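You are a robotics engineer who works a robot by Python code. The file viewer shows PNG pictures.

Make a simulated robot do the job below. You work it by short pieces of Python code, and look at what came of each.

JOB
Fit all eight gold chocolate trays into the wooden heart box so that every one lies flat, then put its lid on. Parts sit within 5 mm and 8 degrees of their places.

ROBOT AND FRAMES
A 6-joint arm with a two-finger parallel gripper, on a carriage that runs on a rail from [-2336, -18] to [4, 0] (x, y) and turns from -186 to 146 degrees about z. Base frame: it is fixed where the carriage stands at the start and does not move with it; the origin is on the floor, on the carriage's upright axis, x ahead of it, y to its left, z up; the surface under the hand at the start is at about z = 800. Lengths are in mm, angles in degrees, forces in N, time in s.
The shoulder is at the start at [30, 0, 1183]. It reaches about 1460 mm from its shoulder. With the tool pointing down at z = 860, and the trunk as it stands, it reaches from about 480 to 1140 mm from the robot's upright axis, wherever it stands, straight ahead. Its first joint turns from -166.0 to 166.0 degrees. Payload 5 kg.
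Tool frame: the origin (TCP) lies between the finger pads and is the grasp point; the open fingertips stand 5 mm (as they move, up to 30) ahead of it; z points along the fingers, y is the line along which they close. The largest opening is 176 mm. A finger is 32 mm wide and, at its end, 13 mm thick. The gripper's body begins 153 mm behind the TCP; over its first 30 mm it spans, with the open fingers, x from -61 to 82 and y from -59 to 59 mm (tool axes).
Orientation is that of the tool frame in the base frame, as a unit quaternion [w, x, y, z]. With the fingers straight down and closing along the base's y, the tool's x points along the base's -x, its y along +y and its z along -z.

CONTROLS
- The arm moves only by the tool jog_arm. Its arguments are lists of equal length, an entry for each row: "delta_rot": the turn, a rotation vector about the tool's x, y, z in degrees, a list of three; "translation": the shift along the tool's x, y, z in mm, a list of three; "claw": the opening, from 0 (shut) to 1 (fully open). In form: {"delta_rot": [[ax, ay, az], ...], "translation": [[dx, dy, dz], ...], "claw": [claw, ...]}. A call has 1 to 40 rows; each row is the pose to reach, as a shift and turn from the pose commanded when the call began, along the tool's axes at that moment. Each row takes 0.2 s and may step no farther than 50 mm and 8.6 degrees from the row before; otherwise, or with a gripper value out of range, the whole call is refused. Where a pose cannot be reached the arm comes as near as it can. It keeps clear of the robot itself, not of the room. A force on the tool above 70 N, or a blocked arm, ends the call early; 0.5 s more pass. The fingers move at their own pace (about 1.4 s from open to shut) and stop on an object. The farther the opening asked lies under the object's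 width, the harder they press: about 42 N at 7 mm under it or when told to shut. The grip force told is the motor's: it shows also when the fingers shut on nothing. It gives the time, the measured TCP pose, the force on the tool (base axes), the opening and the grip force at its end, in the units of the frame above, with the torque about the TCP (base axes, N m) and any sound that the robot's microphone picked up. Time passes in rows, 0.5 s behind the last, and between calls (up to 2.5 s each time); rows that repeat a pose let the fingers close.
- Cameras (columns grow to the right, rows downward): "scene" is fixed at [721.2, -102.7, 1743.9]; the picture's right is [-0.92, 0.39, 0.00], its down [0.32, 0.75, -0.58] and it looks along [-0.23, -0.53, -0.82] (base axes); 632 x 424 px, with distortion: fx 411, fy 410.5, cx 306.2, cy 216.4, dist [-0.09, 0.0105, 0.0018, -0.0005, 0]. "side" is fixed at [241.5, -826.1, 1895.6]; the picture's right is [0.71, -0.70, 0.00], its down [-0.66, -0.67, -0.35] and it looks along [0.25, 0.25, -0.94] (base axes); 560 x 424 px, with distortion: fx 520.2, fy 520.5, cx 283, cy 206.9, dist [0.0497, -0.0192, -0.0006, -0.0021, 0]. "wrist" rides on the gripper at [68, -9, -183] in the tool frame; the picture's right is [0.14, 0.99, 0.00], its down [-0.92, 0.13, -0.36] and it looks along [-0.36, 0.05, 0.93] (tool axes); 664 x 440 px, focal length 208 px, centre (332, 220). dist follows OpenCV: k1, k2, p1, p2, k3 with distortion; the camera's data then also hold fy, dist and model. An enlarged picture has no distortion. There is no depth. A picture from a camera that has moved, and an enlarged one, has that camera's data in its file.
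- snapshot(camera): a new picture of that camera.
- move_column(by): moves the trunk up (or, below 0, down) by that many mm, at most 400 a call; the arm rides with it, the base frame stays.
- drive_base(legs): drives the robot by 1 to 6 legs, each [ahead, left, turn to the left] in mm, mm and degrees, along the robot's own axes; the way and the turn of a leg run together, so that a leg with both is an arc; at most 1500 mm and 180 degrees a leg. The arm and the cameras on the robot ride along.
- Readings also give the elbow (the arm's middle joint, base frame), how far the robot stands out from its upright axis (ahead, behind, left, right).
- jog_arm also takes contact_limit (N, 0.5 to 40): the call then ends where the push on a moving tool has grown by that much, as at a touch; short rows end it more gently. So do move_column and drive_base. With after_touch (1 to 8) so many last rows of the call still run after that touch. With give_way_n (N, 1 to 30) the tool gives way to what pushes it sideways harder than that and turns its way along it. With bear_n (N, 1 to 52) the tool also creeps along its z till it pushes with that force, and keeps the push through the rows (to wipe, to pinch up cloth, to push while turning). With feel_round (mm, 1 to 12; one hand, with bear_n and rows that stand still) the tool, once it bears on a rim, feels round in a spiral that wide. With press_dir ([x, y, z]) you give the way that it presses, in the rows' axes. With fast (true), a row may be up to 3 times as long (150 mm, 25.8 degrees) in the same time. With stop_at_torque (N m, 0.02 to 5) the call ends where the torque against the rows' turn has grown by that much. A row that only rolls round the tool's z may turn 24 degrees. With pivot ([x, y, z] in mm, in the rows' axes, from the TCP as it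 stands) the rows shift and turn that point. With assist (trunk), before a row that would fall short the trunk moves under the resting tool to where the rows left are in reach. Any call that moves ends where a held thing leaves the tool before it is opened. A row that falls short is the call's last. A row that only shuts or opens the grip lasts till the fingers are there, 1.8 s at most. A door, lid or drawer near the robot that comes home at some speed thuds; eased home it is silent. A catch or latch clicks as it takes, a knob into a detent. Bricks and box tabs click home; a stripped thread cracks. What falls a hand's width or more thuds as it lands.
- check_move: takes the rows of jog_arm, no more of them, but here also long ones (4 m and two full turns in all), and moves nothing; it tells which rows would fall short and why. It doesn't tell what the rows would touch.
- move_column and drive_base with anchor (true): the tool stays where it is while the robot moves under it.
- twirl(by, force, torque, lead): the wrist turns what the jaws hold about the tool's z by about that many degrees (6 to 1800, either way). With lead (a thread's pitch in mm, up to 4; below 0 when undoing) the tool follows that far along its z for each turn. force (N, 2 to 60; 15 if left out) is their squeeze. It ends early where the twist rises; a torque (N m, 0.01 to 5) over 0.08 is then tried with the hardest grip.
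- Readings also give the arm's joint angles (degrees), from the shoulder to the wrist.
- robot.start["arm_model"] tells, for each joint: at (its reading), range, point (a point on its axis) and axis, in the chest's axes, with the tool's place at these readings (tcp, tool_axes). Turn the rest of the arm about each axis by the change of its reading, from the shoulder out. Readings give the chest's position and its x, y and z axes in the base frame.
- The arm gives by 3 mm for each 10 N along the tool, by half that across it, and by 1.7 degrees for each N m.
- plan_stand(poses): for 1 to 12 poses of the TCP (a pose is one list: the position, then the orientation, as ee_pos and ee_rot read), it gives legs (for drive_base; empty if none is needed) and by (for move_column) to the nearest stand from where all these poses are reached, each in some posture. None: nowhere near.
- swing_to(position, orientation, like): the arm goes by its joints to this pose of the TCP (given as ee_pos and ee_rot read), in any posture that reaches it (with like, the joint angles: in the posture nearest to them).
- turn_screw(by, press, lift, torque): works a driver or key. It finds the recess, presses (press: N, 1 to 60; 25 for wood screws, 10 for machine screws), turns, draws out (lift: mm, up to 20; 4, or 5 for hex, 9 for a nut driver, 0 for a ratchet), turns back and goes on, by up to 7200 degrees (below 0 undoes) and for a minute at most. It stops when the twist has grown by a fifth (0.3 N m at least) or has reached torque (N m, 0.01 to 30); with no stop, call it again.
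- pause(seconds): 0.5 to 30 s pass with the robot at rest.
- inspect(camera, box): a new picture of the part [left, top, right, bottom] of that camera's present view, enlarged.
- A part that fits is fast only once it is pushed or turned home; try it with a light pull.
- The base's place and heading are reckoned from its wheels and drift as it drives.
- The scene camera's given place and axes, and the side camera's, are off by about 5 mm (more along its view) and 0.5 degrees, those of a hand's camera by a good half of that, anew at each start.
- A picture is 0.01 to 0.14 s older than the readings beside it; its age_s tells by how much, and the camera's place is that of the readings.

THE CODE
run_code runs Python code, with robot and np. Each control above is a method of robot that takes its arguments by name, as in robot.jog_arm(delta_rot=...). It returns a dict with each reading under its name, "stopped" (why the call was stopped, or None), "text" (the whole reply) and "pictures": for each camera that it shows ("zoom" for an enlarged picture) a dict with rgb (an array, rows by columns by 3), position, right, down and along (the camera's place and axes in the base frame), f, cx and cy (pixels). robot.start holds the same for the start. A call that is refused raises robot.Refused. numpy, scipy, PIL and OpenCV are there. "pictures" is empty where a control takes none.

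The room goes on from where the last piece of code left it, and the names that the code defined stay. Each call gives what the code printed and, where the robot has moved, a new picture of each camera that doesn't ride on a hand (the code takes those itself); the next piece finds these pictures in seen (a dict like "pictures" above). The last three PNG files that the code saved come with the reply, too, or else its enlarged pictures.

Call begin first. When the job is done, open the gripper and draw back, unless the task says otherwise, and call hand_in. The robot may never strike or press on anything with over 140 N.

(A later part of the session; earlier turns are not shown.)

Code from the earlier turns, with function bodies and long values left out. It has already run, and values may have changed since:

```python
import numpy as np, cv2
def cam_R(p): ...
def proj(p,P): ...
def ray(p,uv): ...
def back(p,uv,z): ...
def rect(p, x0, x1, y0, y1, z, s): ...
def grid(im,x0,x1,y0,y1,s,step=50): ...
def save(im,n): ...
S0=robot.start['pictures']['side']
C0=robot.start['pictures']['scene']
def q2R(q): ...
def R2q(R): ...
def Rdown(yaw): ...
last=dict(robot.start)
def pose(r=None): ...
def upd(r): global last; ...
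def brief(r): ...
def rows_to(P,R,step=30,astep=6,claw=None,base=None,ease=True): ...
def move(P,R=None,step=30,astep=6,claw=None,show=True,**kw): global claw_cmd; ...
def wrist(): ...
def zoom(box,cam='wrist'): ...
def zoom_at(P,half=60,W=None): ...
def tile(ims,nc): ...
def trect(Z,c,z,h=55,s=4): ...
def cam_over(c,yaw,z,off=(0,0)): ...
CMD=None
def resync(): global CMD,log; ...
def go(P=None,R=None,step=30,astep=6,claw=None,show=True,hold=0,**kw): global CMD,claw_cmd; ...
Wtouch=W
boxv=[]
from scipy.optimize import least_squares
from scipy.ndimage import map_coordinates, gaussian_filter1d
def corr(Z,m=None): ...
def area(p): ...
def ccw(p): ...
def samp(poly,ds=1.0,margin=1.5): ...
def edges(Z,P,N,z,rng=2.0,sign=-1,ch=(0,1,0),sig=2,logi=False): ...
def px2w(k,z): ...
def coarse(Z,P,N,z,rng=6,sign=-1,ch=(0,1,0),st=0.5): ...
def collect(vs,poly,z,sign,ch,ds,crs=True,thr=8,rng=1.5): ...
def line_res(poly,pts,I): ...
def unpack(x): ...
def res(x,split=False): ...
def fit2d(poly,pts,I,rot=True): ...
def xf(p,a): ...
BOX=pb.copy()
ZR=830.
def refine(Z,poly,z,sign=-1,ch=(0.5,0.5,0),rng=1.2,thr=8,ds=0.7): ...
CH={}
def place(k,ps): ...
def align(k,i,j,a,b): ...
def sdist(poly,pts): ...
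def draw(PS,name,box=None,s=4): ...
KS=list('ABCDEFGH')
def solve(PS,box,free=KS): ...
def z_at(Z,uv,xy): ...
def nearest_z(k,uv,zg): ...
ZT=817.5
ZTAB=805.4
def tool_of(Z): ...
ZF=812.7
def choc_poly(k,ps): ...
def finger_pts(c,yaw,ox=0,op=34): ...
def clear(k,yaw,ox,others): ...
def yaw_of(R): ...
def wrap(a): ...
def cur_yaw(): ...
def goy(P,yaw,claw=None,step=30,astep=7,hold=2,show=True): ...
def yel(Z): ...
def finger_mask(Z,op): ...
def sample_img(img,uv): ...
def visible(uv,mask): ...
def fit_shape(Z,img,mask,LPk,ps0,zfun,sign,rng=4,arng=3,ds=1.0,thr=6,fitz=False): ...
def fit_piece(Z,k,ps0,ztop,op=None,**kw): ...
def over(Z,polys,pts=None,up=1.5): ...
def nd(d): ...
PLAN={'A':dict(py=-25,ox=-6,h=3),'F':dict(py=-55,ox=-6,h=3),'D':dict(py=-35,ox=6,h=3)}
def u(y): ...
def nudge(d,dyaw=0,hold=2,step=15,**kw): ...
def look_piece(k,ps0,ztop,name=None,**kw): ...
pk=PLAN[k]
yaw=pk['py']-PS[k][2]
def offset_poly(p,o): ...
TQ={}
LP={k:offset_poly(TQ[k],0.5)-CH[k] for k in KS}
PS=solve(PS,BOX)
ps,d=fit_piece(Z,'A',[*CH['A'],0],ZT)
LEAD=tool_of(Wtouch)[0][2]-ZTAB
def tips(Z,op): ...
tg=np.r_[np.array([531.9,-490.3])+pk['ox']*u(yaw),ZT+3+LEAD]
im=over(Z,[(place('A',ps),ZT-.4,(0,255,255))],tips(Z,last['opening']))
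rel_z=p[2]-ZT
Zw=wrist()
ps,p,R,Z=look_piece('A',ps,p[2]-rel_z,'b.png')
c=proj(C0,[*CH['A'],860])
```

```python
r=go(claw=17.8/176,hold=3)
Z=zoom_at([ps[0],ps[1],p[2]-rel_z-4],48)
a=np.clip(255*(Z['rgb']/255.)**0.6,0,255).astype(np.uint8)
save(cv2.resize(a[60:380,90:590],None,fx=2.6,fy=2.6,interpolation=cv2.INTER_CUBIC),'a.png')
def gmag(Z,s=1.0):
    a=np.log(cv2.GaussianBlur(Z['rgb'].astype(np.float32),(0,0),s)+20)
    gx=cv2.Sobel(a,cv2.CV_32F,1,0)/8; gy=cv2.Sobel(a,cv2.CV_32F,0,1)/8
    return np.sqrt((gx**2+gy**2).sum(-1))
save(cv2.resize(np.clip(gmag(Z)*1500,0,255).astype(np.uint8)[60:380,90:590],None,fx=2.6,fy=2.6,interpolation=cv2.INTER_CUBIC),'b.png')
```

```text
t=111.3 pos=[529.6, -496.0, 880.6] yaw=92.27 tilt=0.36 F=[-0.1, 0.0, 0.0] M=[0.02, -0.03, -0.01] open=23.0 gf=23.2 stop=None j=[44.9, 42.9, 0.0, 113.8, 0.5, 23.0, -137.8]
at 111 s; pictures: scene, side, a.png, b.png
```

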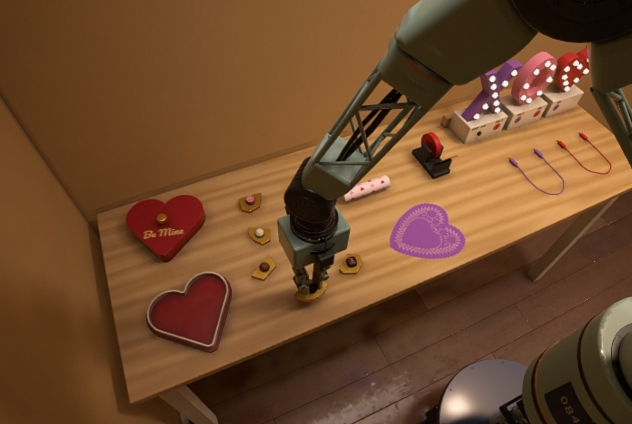

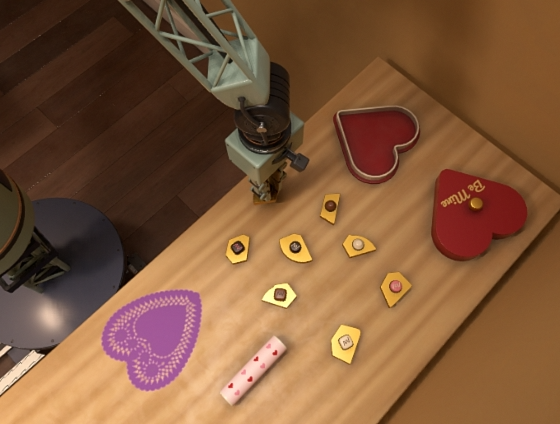

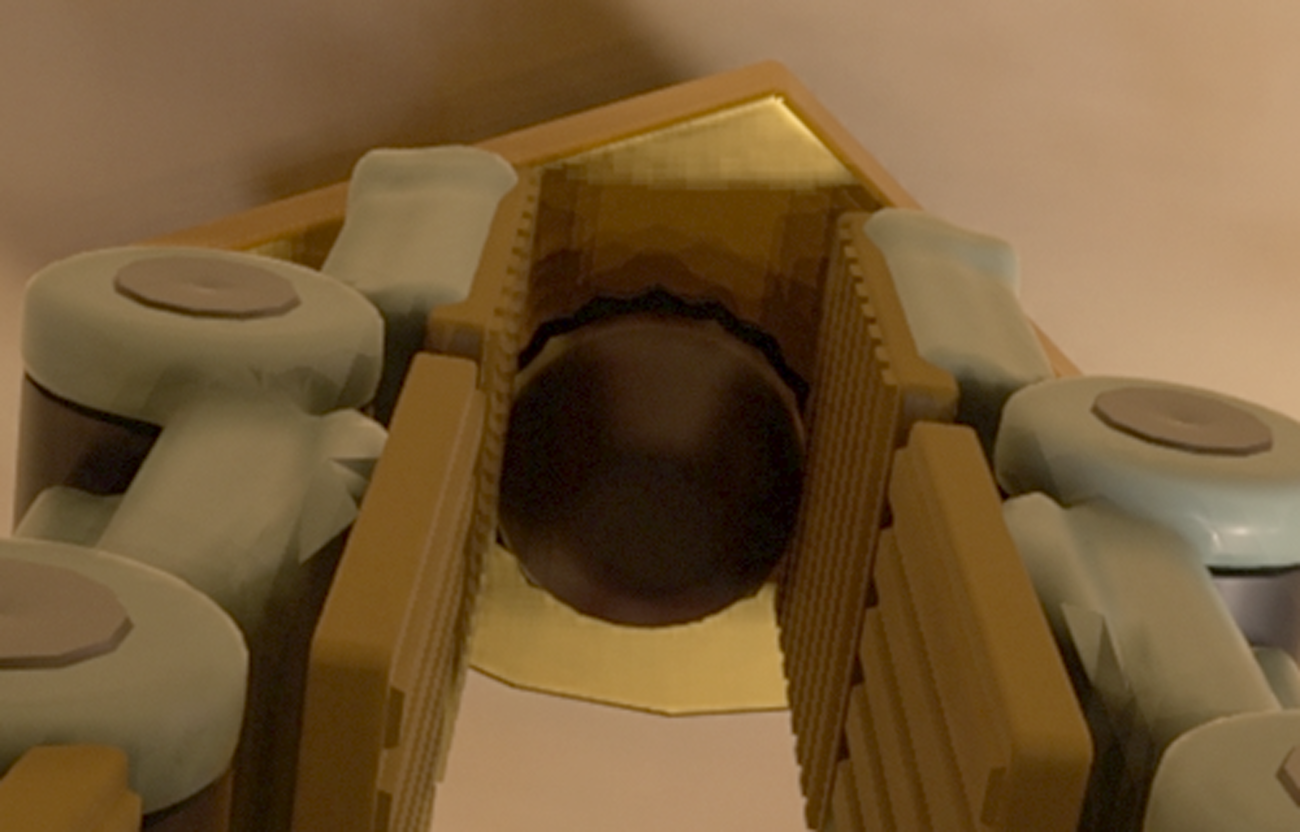

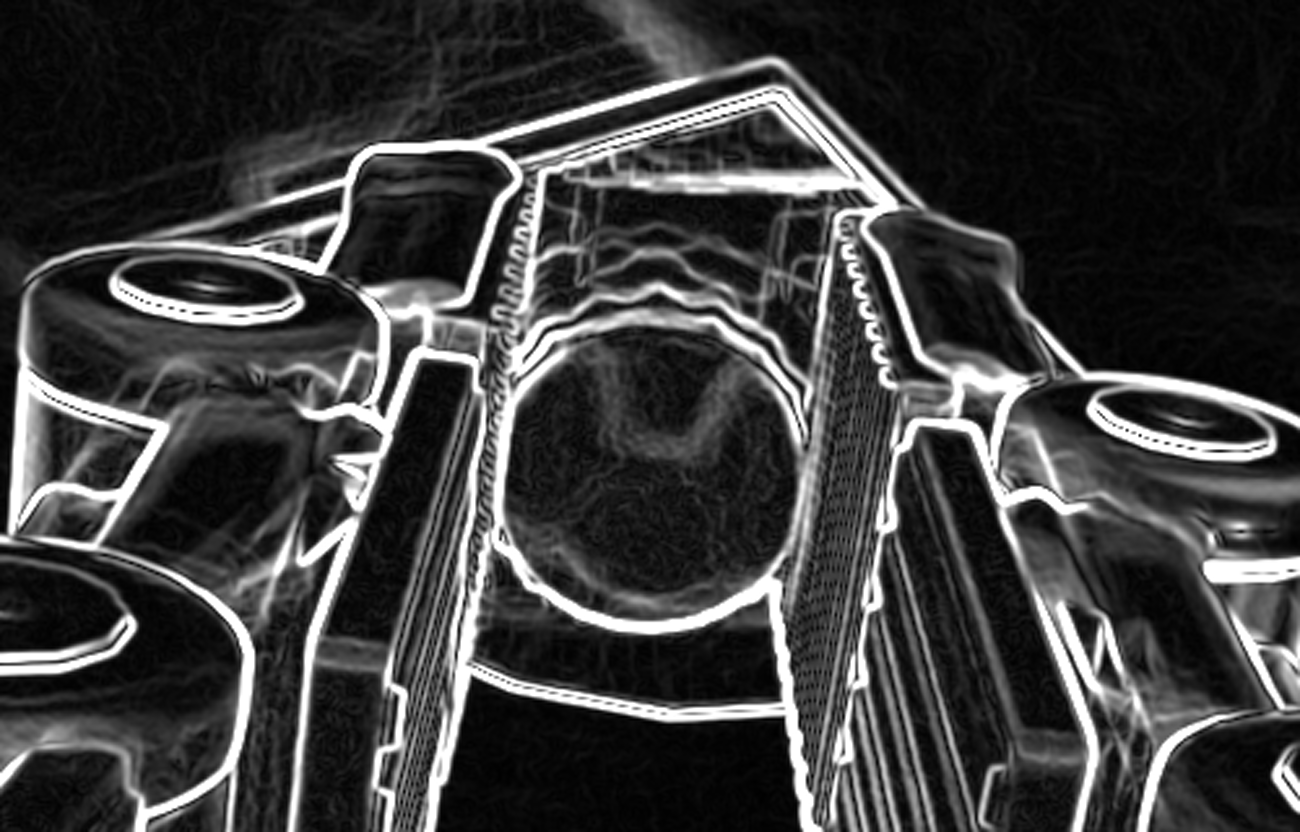

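```python
def crop2n(pts):
    q=(np.array(pts,float)+.5)/2.6-.5+[90,60]; return (q-[Z['cx'],Z['cy']])/Z['f']
FL=crop2n([(355,150),(480,145),(520,170),(540,170),(520,380),(495,540),(470,665),(430,832),(300,1600),(-900,1600),(-200,620),(0,540),(20,290),(60,255),(140,243),(250,250),(322,268),(345,215)])
FR=crop2n([(838,212),(900,207),(1010,240),(1020,300),(1055,375),(1130,372),(1300,410),(1350,470),(1340,720),(1500,800),(2000,1600),(900,1600),(805,832),(775,590),(805,420)])
def held_mask(Z,dil=4):
    m=np.zeros(Z['rgb'].shape[:2],np.uint8)
    for F in (FL,FR): cv2.fillPoly(m,[np.round(F*Z['f']+[Z['cx'],Z['cy']]).astype(np.int32)],1)
    return cv2.dilate(m,np.ones((2*dil+1,2*dil+1),np.uint8))
def fit_sil(Z,k,ps0,ztop,mask,rng=2.4,arng=3,fitz=False,thr=0.035):
    Zc=corr(Z); P0,N0,I=samp(LP[k],0.7,1.2); ps=np.array(ps0,float)
    L=np.log(cv2.GaussianBlur(Z['rgb'].astype(np.float32),(0,0),0.7)+20)
    def W(ps):
        P=xf(P0,ps[2])+ps[:2]; N=xf(N0,ps[2])
        return P,N,np.where(((Zc['position'][:2]-P)*N).sum(1)>0,ztop-11.5,ztop-0.5)
    Y=yel(Z)
    if rng>0:
        G=np.minimum(gmag(Z),0.08); best=(-1e9,ps)
        for da in np.arange(-arng,arng+.01,1):
            P,N,z=W(ps+[0,0,da]); P,N,z=P[::2],N[::2],z[::2]
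            for dx in np.arange(-rng,rng+.01,0.4):
                for dy in np.arange(-rng,rng+.01,0.4):
                    Q=P+[dx,dy]; uv=proj(Zc,np.c_[Q,z]); v=visible(uv,mask)
                    ua=proj(Zc,np.c_[Q-N*.6,z]); ub=proj(Zc,np.c_[Q+N*.6,z])
                    sc=((sample_img(G,uv)/0.08+np.clip(sample_img(Y,ua)-sample_img(Y,ub),-30,40)/30)*v).sum()/(v.sum()+5)
                    if sc>best[0]: best=(sc,ps+[dx,dy,da])
        ps=best[1]
    dz=0
    for it in range(3):
        P,N,z=W(ps); t=np.arange(-0.8,1.21,0.05); Q=P[:,None]+t[None,:,None]*N[:,None]
        uv=proj(Zc,np.concatenate([Q,np.broadcast_to((z+dz)[:,None,None],Q.shape[:2]+(1,))],-1))
        g=np.sqrt(sum((gaussian_filter1d(sample_img(L[...,c],uv),1.5,axis=1,order=1)*20)**2 for c in range(3)))
        js=[];ok=[]
        for gi in g:
            pk_=[j for j in range(3,len(t)-3) if gi[j]>=gi[j-1] and gi[j]>gi[j+1] and gi[j]>max(thr*5,0.3*gi.max())]
            js.append(pk_[-1] if pk_ else 0); ok.append(bool(pk_))
        js=np.array(js); ar=np.arange(len(P)); uj=uv[ar,js]; ok=np.array(ok)&visible(uj,mask)
        d=ray(Zc,uj[ok]); o=Zc['position']; zz=z[ok]
        def f(x):
            pts=o[:2]+d[:,:2]*((zz+(x[3] if fitz else 0)-o[2])/d[:,2])[:,None]
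            return line_res(xf(LP[k],x[2])+x[:2],pts,I[ok])
        s=least_squares(f,np.r_[ps,dz] if fitz else ps,loss='cauchy',f_scale=0.15); ps=s.x[:3]; dz=s.x[3] if fitz else 0
    return ps,dict(n=int(ok.sum()),of=len(P),med=round(float(np.median(np.abs(s.fun))),2),dz=round(float(dz),1),uv=uj[ok])
p,R=tool_of(Z); zt=p[2]-rel_z
for fz in (False,True):
    ps2,d=fit_sil(Z,'A',[ps[0],ps[1],0],zt,held_mask(Z),fitz=fz); print(ps2.round(2),nd(d),p.round(1),yaw_of(R))
    if not fz: save(over(Z,[(place('A',ps2),zt-.5,(0,255,255)),(place('A',ps2),zt-11.5,(0,120,255))],d['uv'],2),'a.png')
```

```text
[ 5.2947e+02 -4.9108e+02 -1.6000e-01] {'n': 102, 'of': 267, 'med': 0.1, 'dz': 0.0} [ 530.2 -496.7  882.4] 92.45181459230906
[ 5.2953e+02 -4.9130e+02 -5.0000e-02] {'n': 104, 'of': 267, 'med': 0.05, 'dz': 0.8} [ 530.2 -496.7  882.4] 92.45181459230906
at 111 s; pictures: a.png
```

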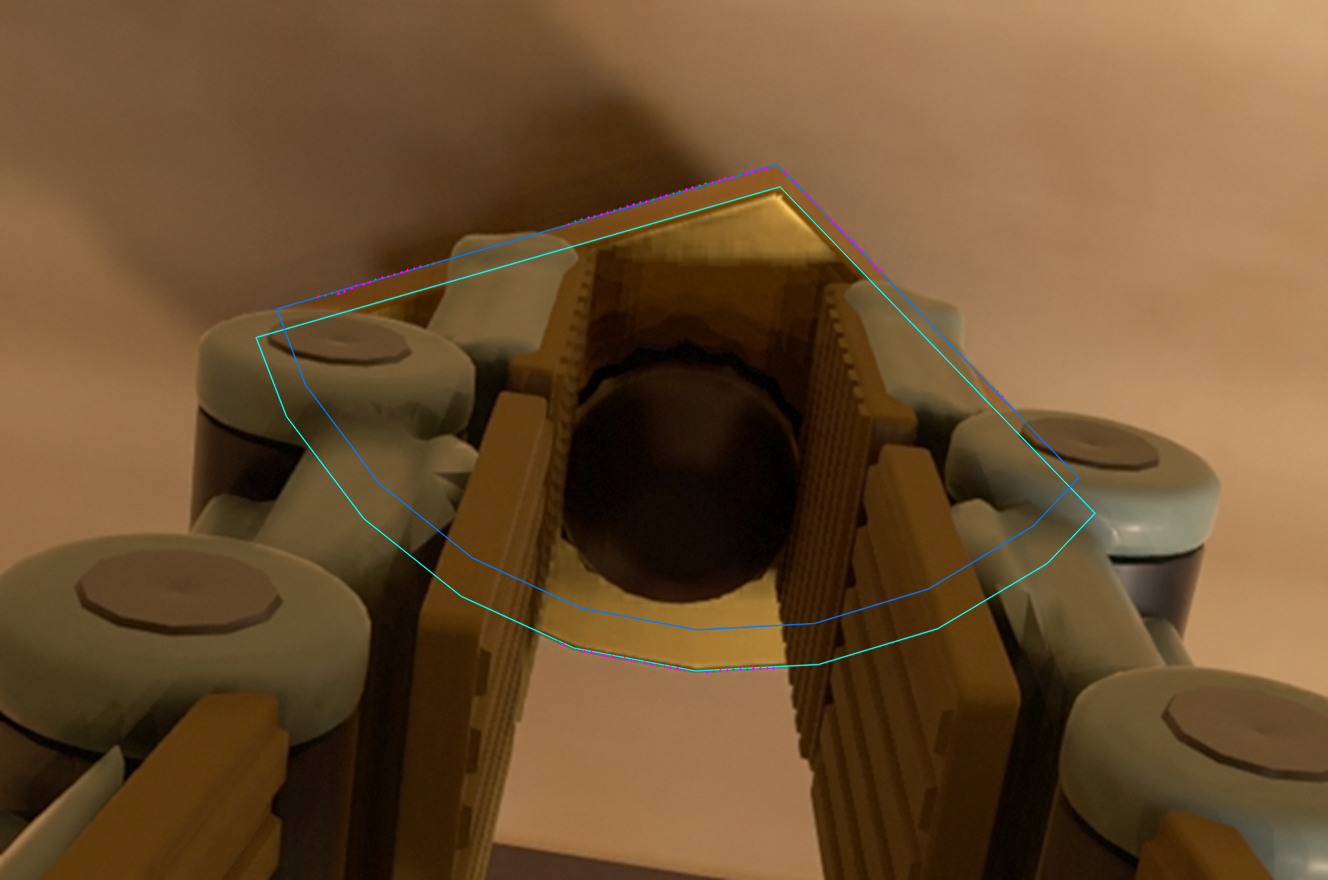

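```python
def set_held(k,ps,zt,Z):
    global HELD
    p,R=tool_of(Z); HELD=dict(k=k,t=R.inv().apply(np.r_[ps[:2],zt]-p),a=wrap(ps[2]-yaw_of(R)))
    print('held',k,HELD['t'].round(2),round(HELD['a'],2))
def held_pose(Z):
    p,R=tool_of(Z); q=p+R.apply(HELD['t']); return np.r_[q[:2],wrap(yaw_of(R)+HELD['a'])],q[2]
set_held('A',(ps2+[0,0.1,-0.05]),zt+0.4,Z)
BCN=BOX.mean(0); BL=BOX-BCN
# rim width
ws=[]
for Zb in boxv:
    Zc=corr(Zb); P,N,I=samp(BOX,3); uv,t,s=edges(Zc,P,N,ZR,2.5,1,(0,.3,.7)); uv2,t2,s2=edges(Zc,P+N*4,N,ZR,2.5,-1,(0,.3,.7)); ok=(s>8)&(s2>8); ws.append(np.median((t2+4-t)[ok]))
print(np.round(ws,2)); RW=float(np.mean(ws))
def body_mask(Z):
    m=np.zeros(Z['rgb'].shape[:2],np.uint8)
    F=(np.array([(-50,305),(120,305),(160,335),(580,360),(720,365),(720,500),(-50,500)],float)-[332,220])/207.7
    cv2.fillPoly(m,[np.round(F*Z['f']+[Z['cx'],Z['cy']]).astype(np.int32)],1); return m
def full_mask(Z,held=True):
    m=body_mask(Z)|finger_mask(Z,last['opening'])
    if held:
        ps,zt=held_pose(Z); pl=offset_poly(place(HELD['k'],ps),2.5)
        pts=np.vstack([np.c_[pl,np.full(len(pl),z)] for z in (zt,zt-12)])
        cv2.fillConvexPoly(m,cv2.convexHull(np.round(proj(corr(Z),pts)).astype(np.int32)),1)
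    return m
BP=np.r_[BCN,0.]
def fit_box(Z,mask,bp0=None,rng=4):
    bp=np.array(BP if bp0 is None else bp0,float); Zc=corr(Z)
    img=np.log(cv2.GaussianBlur(Z['rgb'].astype(np.float32),(0,0),0.6)@np.array([0,.3,.7],np.float32)+15)*100
    P0,N0,I=samp(BL,1.5,2.0); best=(-1e9,bp)
    P=xf(P0,bp[2])+bp[:2]; N=xf(N0,bp[2]); zc=np.full(len(P),ZR)
    for dx in np.arange(-rng,rng+.01,.7):
        for dy in np.arange(-rng,rng+.01,.7):
            U=[proj(Zc,np.c_[P+[dx,dy]+N*o,zc]) for o in(-.7,.7,RW-.7,RW+.7)]; v=[sample_img(img,a) for a in U]
            sc=((np.clip(v[1]-v[0],-20,30)+np.clip(v[2]-v[3],-20,30))*visible(U[1],mask)).sum()
            if sc>best[0]: best=(sc,bp+[dx,dy,0])
    bp=best[1]; dz=0
    for it in range(3):
        P=xf(P0,bp[2])+bp[:2]; N=xf(N0,bp[2]); D=[];II=[];OO=[];UU=[]
        for o,sg in((0,1),(RW,-1)):
            t=np.arange(-1.5,1.51,.1)*(1.3 if it==0 else 1); Q=(P+N*o)[:,None]+t[None,:,None]*N[:,None]
            uv=proj(Zc,np.concatenate([Q,np.full(Q.shape[:2]+(1,),ZR+dz)],-1))
            g=sg*gaussian_filter1d(sample_img(img,uv),2,axis=1,order=1)*10; j=g.argmax(1); ar=np.arange(len(P)); uj=uv[ar,j]
            ok=(g[ar,j]>10)&(j>1)&(j<len(t)-2)&visible(uj,mask)
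            UU.append(uj[ok]); II.append(I[ok]); OO.append(np.full(ok.sum(),o))
        UU=np.vstack(UU); II=np.concatenate(II); OO=np.concatenate(OO); d=ray(Zc,UU); oc_=Zc['position']
        f=lambda x: line_res(xf(BL,x[2])+x[:2],oc_[:2]+d[:,:2]*((ZR+x[3]-oc_[2])/d[:,2])[:,None],II)-OO
        s=least_squares(f,np.r_[bp,dz],loss='cauchy',f_scale=0.25); bp=s.x[:3]; dz=s.x[3]
    return bp,dz,dict(n=len(UU),med=round(float(np.median(np.abs(s.fun))),2),uv=UU)
def in_box(ps,bp): return np.r_[xf(ps[:2]-BCN,bp[2])+bp[:2],ps[2]+bp[2]]
def to_box(ps,bp): return np.r_[xf(ps[:2]-bp[:2],-bp[2])+BCN,wrap(ps[2]-bp[2])]
def look_box(name=None,held=True,show=True):
    Zb=zoom_at([*BCN,ZR],112)
    bp,dz,d=fit_box(Zb,full_mask(Zb,held)); polys=[(xf(BL,bp[2])+bp[:2],ZR+dz,(0,255,0))]
    out=dict(bp=bp,dz=dz,Z=Zb); txt=f"box {np.r_[bp[:2]-BCN,bp[2]].round(2)} dz {dz:.1f} {nd(d)}"
    if held:
        k=HELD['k']; ps,zt=held_pose(Zb); out['ps']=to_box(ps,bp); out['bot']=zt-12-dz
        e=PS[k]-out['ps']; e[2]=wrap(e[2]); out['err']=e
        polys+=[(place(k,ps),zt-.5,(0,255,255))]; txt+=f" | to go {e.round(2)} bottom z {out['bot']:.1f}"
    if name: save(over(Zb,polys,d['uv'],2),name)
    if show: print(txt)
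    return out
def carry(k,bot=850,off=(0,0)):
    yaw=PLAN[k]['py']; yaw=yaw+wrap(PS[k][2]+BP[2]-HELD['a']-yaw); o=Rdown(yaw).apply(HELD['t'])
    P=np.r_[in_box(PS[k],BP)[:2]+off,bot+12]-o
    go([*CMD[0][:2],905],show=False)
    goy([P[0],P[1],905],yaw,show=False,hold=0)
    return go(P,step=12,hold=2)
carry('A',845,(-3,1))
o=look_box('a.png')
```

```text
held A [-5.57  0.6  27.49] -92.56
[3.9 3.9 3.9 3.9 3.9 3.9 3.9 3.9]
t=116.8 pos=[872.3, -588.6, 884.4] yaw=-24.71 tilt=0.46 F=[0.5, 0.6, 0.0] M=[-0.02, -0.01, 0.01] open=23.0 gf=22.8 stop=None j=[35.0, 63.8, 0.0, 58.1, 0.2, 57.7, -10.3]
box [ 0.01 -0.29  0.11] dz 0.6 {'n': 511, 'med': 0.1} | to go [ 4.3  -1.2   0.03] bottom z 846.3
at 117 s; pictures: scene, side, a.png
```

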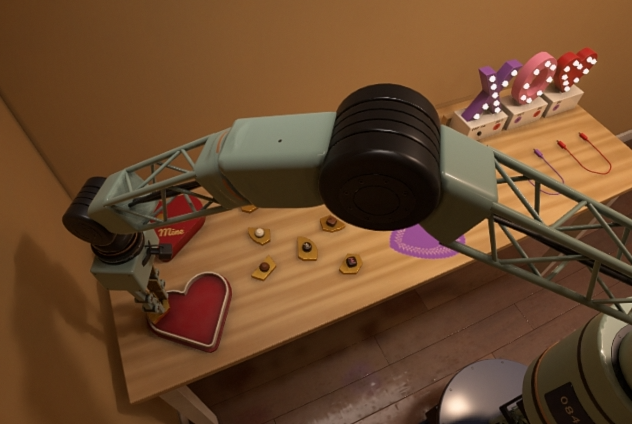

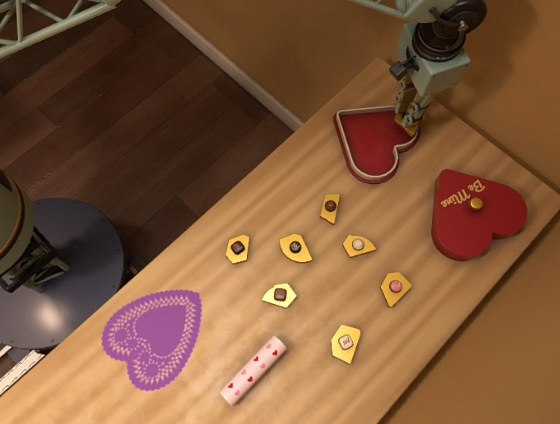

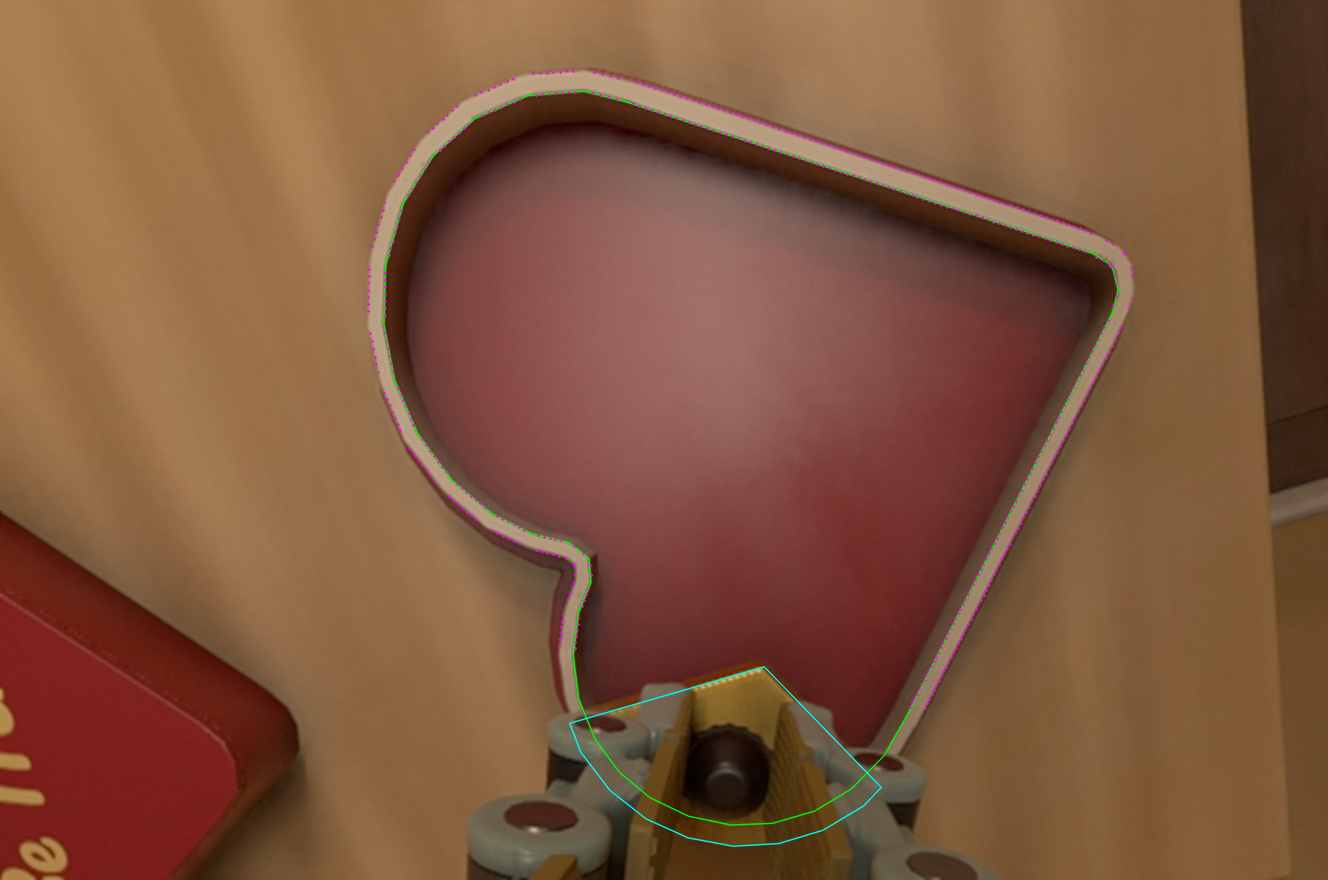

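```python
def check_held(name=None):
    W=wrist(); ps,zt=held_pose(W); Zh=zoom_at([ps[0],ps[1],zt-4],48,W); ps,zt=held_pose(Zh)
    p2,d=fit_sil(Zh,HELD['k'],ps,zt,held_mask(Zh),rng=0)
    print('in-hand change',(p2-ps).round(2),nd(d))
    if name: save(over(Zh,[(place(HELD['k'],ps),zt-.5,(0,255,255)),(place(HELD['k'],ps),zt-11.5,(0,120,255))],d['uv'],1.5),name)
    return Zh
nudge([1.3,-0.2,-10],show=False)
o=look_box()
r=nudge([0,0,816-o['bot']],step=2.5,hold=0,contact_limit=3)
upd(robot.pause(seconds=0.5))
o=look_box('a.png'); Zh=check_held('b.png')
```

```text
box [ 0.07 -0.81  0.  ] dz 0.2 {'n': 508, 'med': 0.1} | to go [ 3.67 -1.15  0.01] bottom z 836.1
t=119.7 pos=[874.9, -589.9, 856.9] yaw=-24.71 tilt=0.46 F=[-0.3, -0.8, -0.2] M=[0.0, 0.01, 0.03] open=23.0 gf=23.2 stop=None j=[35.0, 65.6, 0.0, 57.7, 0.2, 56.3, -10.3]
box [-1.09 -0.67  0.04] dz 0.6 {'n': 527, 'med': 0.1} | to go [ 2.96 -0.65 -0.01] bottom z 817.0
in-hand change [ 0.25  0.17 -0.09] {'n': 105, 'of': 267, 'med': 0.05, 'dz': 0.0}
at 120 s; pictures: scene, side, a.png, b.png
```

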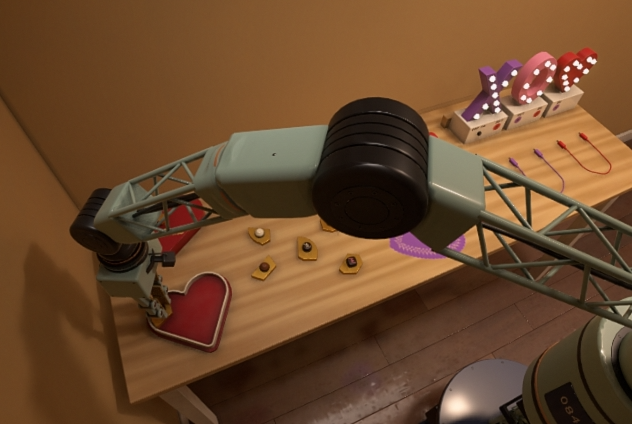

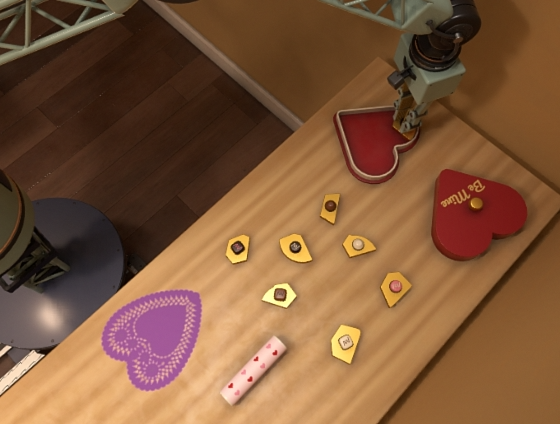

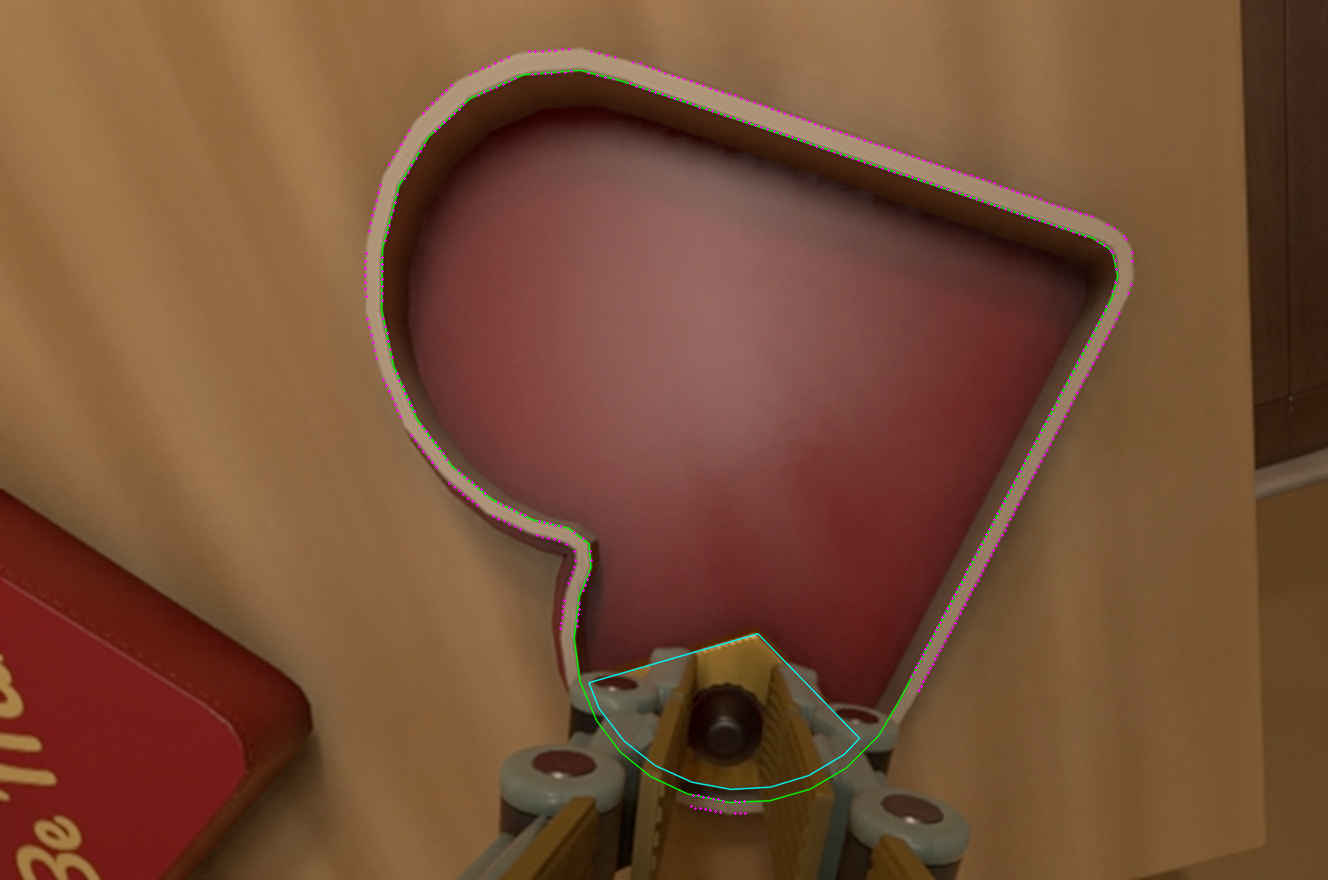

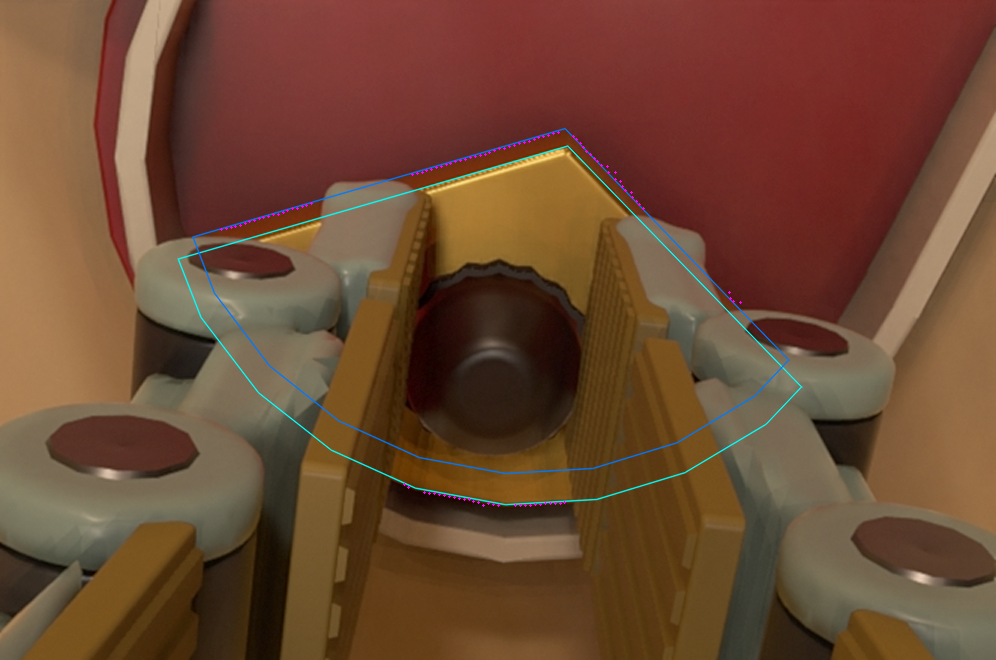

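```python
def servo(off=(0,0),tol=0.35,n=4,dz=0,gain=1.0):
    o=look_box()
    for i in range(n):
        e=o['err']+np.r_[off,0]
        if np.linalg.norm(e[:2])<tol and abs(e[2])<0.3: break
        r=nudge([*(xf(e[:2],o['bp'][2])*gain),0],e[2] if abs(e[2])>0.15 else 0,show=False,hold=3)
        print('   F',r['contact_force']); o=look_box()
    return o
o=servo((0.1,-0.2))
r=nudge([0,0,-8],step=1,hold=0,contact_limit=2.5)
r=upd(robot.pause(seconds=0.6)); print(brief(r))
o=look_box(); Zh=check_held('b.png')
```

```text
box [-1.09 -0.67  0.04] dz 0.6 {'n': 526, 'med': 0.1} | to go [ 2.97 -0.65 -0.01] bottom z 817.0
   F [-0.7, 1.1, 0.6]
box [0.28 0.21 0.09] dz 0.8 {'n': 521, 'med': 0.1} | to go [-0.01  0.33  0.05] bottom z 816.6
t=122.3 pos=[878.8, -591.6, 854.6] yaw=-24.96 tilt=0.16 F=[-1.3, 1.0, -0.1] M=[0.02, 0.03, -0.01] open=23.0 gf=24.2 stop=stopped in row 3: the force on the tool changed by as much as was asked; the commanded pose now lies on the row's line, as far along as the tool got j=[34.9, 66.2, 0.0, 56.5, 0.2, 57.2, -10.2]
t=122.9 pos=[878.8, -591.6, 854.6] yaw=-24.96 tilt=0.23 F=[-0.8, -0.1, 0.1] M=[0.04, 0.01, 0.03] open=23.0 gf=23.3 stop=None j=[34.9, 66.1, 0.0, 56.5, 0.2, 57.1, -10.2]
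box [ 0.75 -1.67 -0.08] dz 0.4 {'n': 523, 'med': 0.1} | to go [-0.2   0.06 -0.06] bottom z 815.7
in-hand change [ 0.16  0.18 -0.11] {'n': 107, 'of': 267, 'med': 0.05, 'dz': 0.0}
at 123 s; pictures: scene, side, b.png
```

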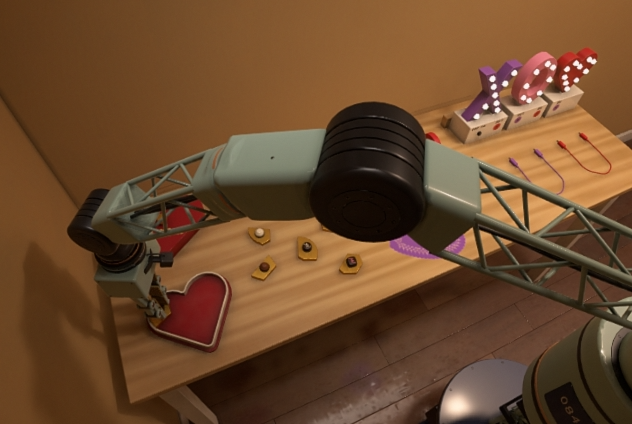

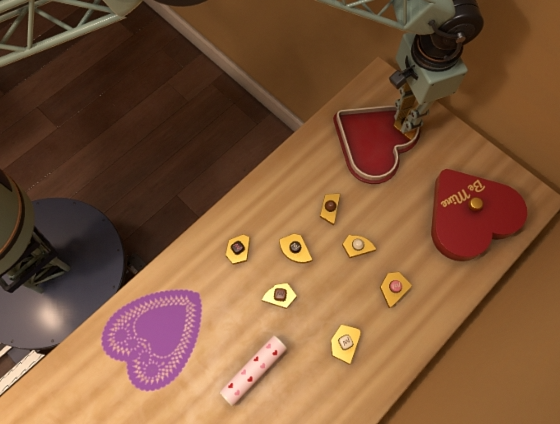

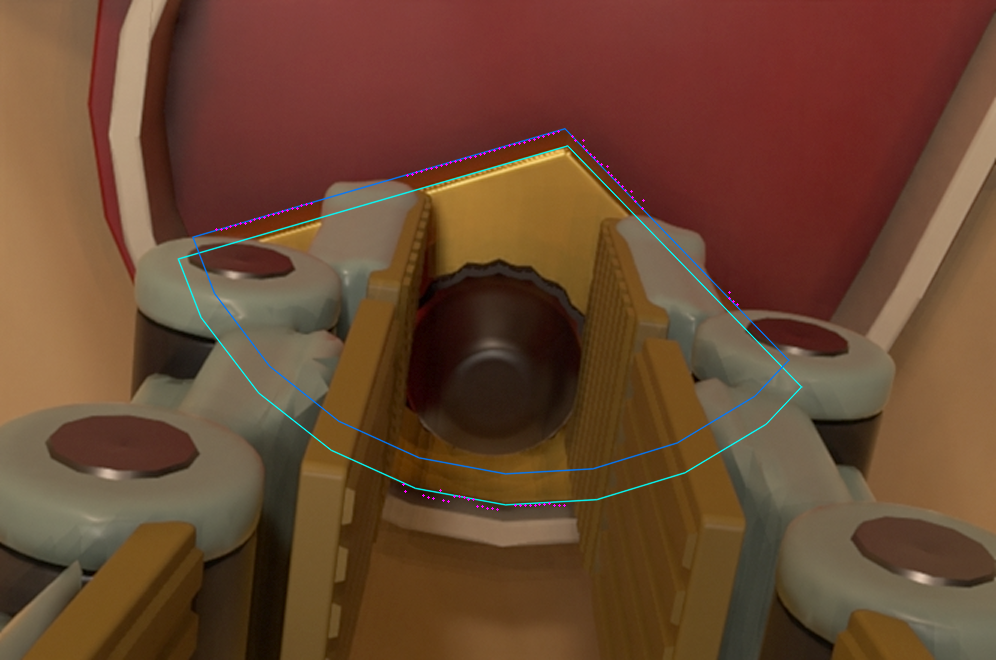

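```python
r=nudge([0,0,-6],step=1,hold=0,contact_limit=4)
r=upd(robot.pause(seconds=0.6)); print(brief(r))
o=look_box(); Zh=check_held()
```

```text
t=124.2 pos=[878.6, -591.6, 854.4] yaw=-24.96 tilt=0.23 F=[-0.7, 0.9, 0.2] M=[-0.04, -0.01, -0.03] open=23.0 gf=23.1 stop=stopped in row 4: the force on the tool changed by as much as was asked; the commanded pose now lies on the row's line, as far along as the tool got j=[34.9, 66.1, 0.0, 56.6, 0.2, 57.0, -10.2]
t=124.8 pos=[878.7, -591.5, 854.4] yaw=-24.96 tilt=0.23 F=[0.0, -0.8, 0.7] M=[-0.03, 0.03, 0.0] open=23.0 gf=23.2 stop=None j=[34.9, 66.1, 0.0, 56.6, 0.2, 57.0, -10.2]
box [ 0.8  -1.61 -0.09] dz 0.4 {'n': 521, 'med': 0.1} | to go [-0.1   0.08 -0.07] bottom z 815.4
in-hand change [ 0.08  0.2  -0.09] {'n': 106, 'of': 267, 'med': 0.05, 'dz': 0.0}
at 125 s; pictures: scene, side, 228_zoom.png, 230_zoom.png
```

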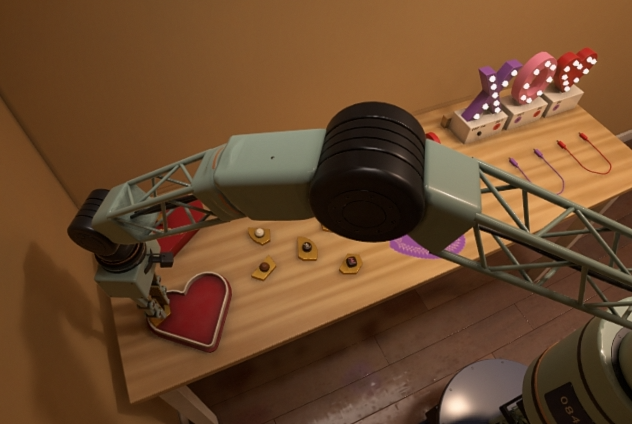

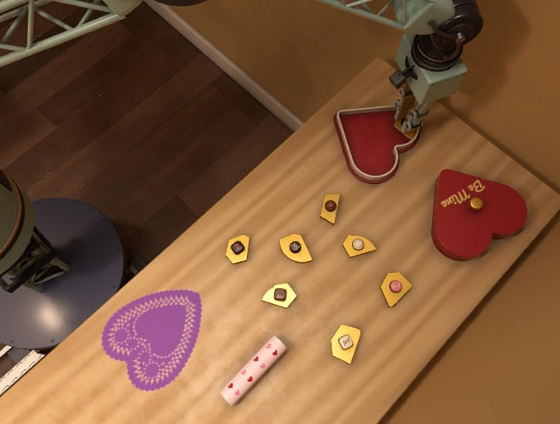

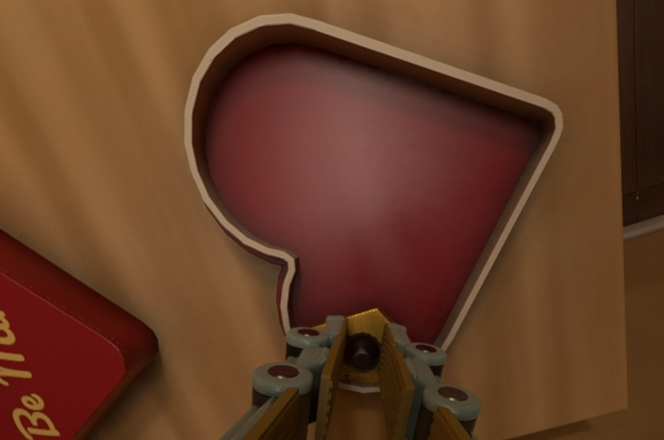

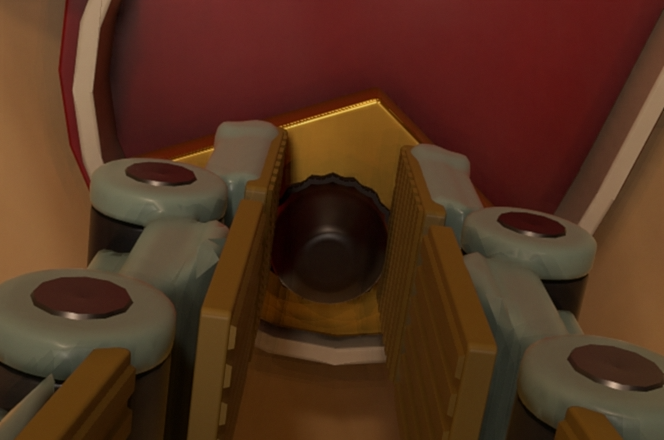

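```python
r=nudge([0,0,-2.5],hold=5)
r=upd(robot.pause(seconds=1)); print(brief(r))
o=look_box()
c=proj(C0,[900,-592,835]); save(cv2.resize(zoom([c[0]-35,c[1]-28,c[0]+45,c[1]+25],'scene')['rgb'],None,fx=1.5,fy=1.5),'a.png')
c=proj(S0,[880,-592,835]); save(cv2.resize(zoom([c[0]-35,c[1]-28,c[0]+35,c[1]+25],'side')['rgb'],None,fx=1.5,fy=1.5),'b.png')
r=nudge([0,0,2],hold=3)
```

```text
t=126.0 pos=[878.8, -591.5, 854.2] yaw=-24.82 tilt=0.26 F=[0.3, 1.8, 3.0] M=[-0.12, 0.05, -0.02] open=23.0 gf=23.1 stop=None j=[34.9, 66.1, 0.0, 56.7, 0.0, 56.9, -10.0]
t=127.0 pos=[878.8, -591.5, 854.1] yaw=-24.82 tilt=0.26 F=[0.6, 0.5, 3.3] M=[-0.08, 0.04, -0.01] open=23.0 gf=23.1 stop=None j=[34.9, 66.1, 0.0, 56.7, 0.0, 56.8, -10.0]
box [ 0.29 -0.57 -0.01] dz -1.0 {'n': 521, 'med': 0.1} | to go [-0.16  0.26 -0.07] bottom z 815.1
t=127.9 pos=[878.7, -591.5, 854.3] yaw=-24.96 tilt=0.23 F=[0.2, 0.1, 0.0] M=[-0.01, -0.01, -0.02] open=23.0 gf=23.2 stop=None j=[34.9, 66.1, 0.0, 56.7, 0.2, 56.9, -10.1]
at 128 s; pictures: scene, side, a.png, b.png
```

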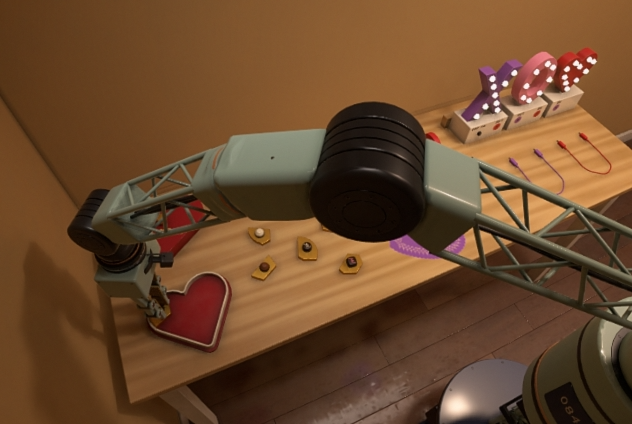

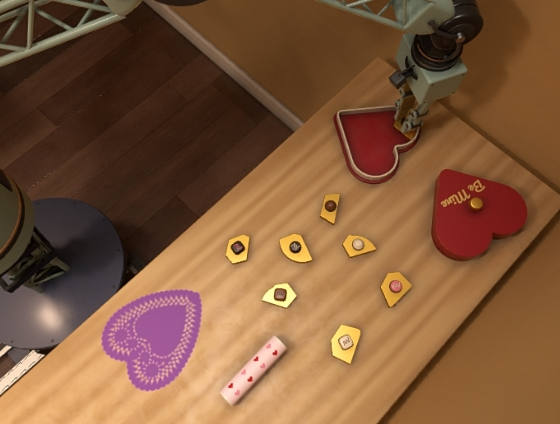

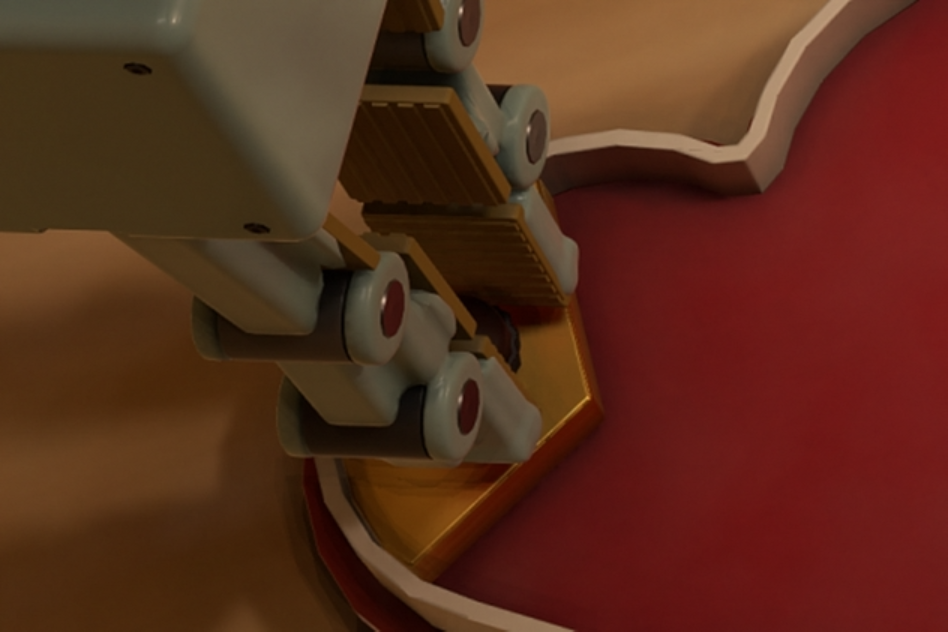

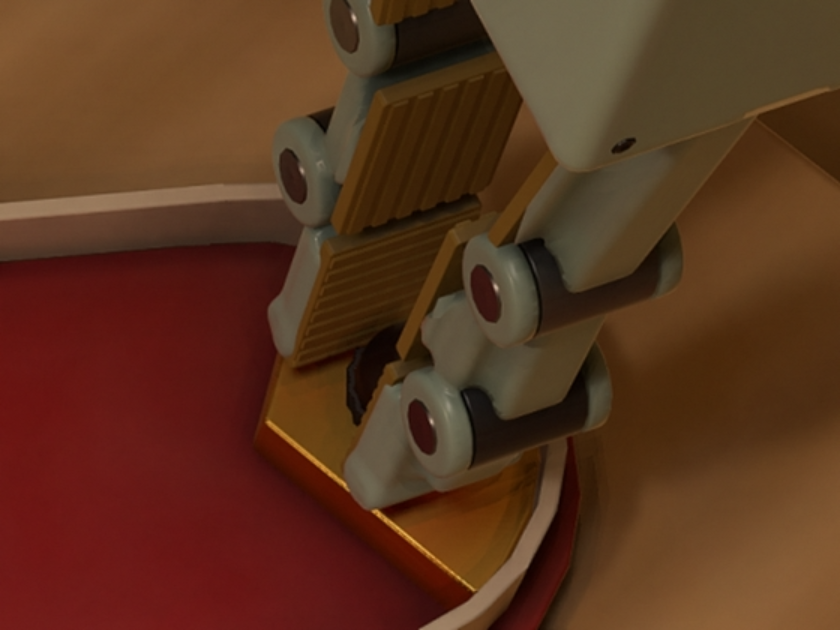

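```python
def release(op=31):
    r=go(claw=op/176,hold=3)
    r=nudge([0,0,20],step=4,hold=0,show=False)
    r=go([*CMD[0][:2],910],step=15,hold=0,show=False)
ACT={}
def fit_top(Z,k,ps0,ztop,mask):
    # bright top face against its dark bevel
    img=cv2.GaussianBlur(Z['rgb'].astype(np.float32),(0,0),0.5)@np.array([.4,.6,0],np.float32)
    return fit_shape(Z,np.log(img+15)*100,mask,offset_poly(LP[k],-0.5),ps0,lambda P,N,Zc: np.full(len(P),ztop),-1,rng=1.6,arng=1.5,thr=15)
def survey(ks,name='a.png',yaw=0,z=900,c=None):
    c=BCN if c is None else c
    goy(cam_over(c,yaw,z),yaw,show=False)
    upd(robot.pause(seconds=0.5))
    o=look_box(held=False); bp,dz=o['bp'],o['dz']; Zb=o['Z']; polys=[]
    global BP
    W=wrist()
    for k in ks:
        p0=in_box(ACT.get(k,PS[k]),bp); Zk=zoom_at([*p0[:2],826],52,W)
        ps,d=fit_top(Zk,k,p0,ZF+12+dz,full_mask(Zk,False)); ACT[k]=to_box(ps,bp); e=ACT[k]-PS[k]; e[2]=wrap(e[2])
        print(k,'off',e.round(2),nd(d),'wall gap',(-sdist(BOX,samp(place(k,ACT[k]),1,0)[0])).min().round(2))
        polys.append((place(k,ps),ZF+12+dz,(0,255,255)))
    save(over(Zb,polys,None,2),name); return o
release()
ZF=814.5
o=survey('A')
```

```text
t=129.1 pos=[878.7, -591.5, 854.3] yaw=-24.96 tilt=0.23 F=[0.0, 0.2, 0.5] M=[-0.01, 0.01, -0.02] open=30.9 gf=0.0 stop=None j=[34.9, 66.1, 0.0, 56.6, 0.2, 57.0, -10.1]
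box [ 1.12 -0.15 -0.09] dz -0.6 {'n': 551, 'med': 0.1}
A off [ 0.03 -0.41  0.03] {'n': 120, 'of': 177, 'med': 0.19, 'dz': 0.0} wall gap 0.63
at 133 s; pictures: scene, side, a.png
```

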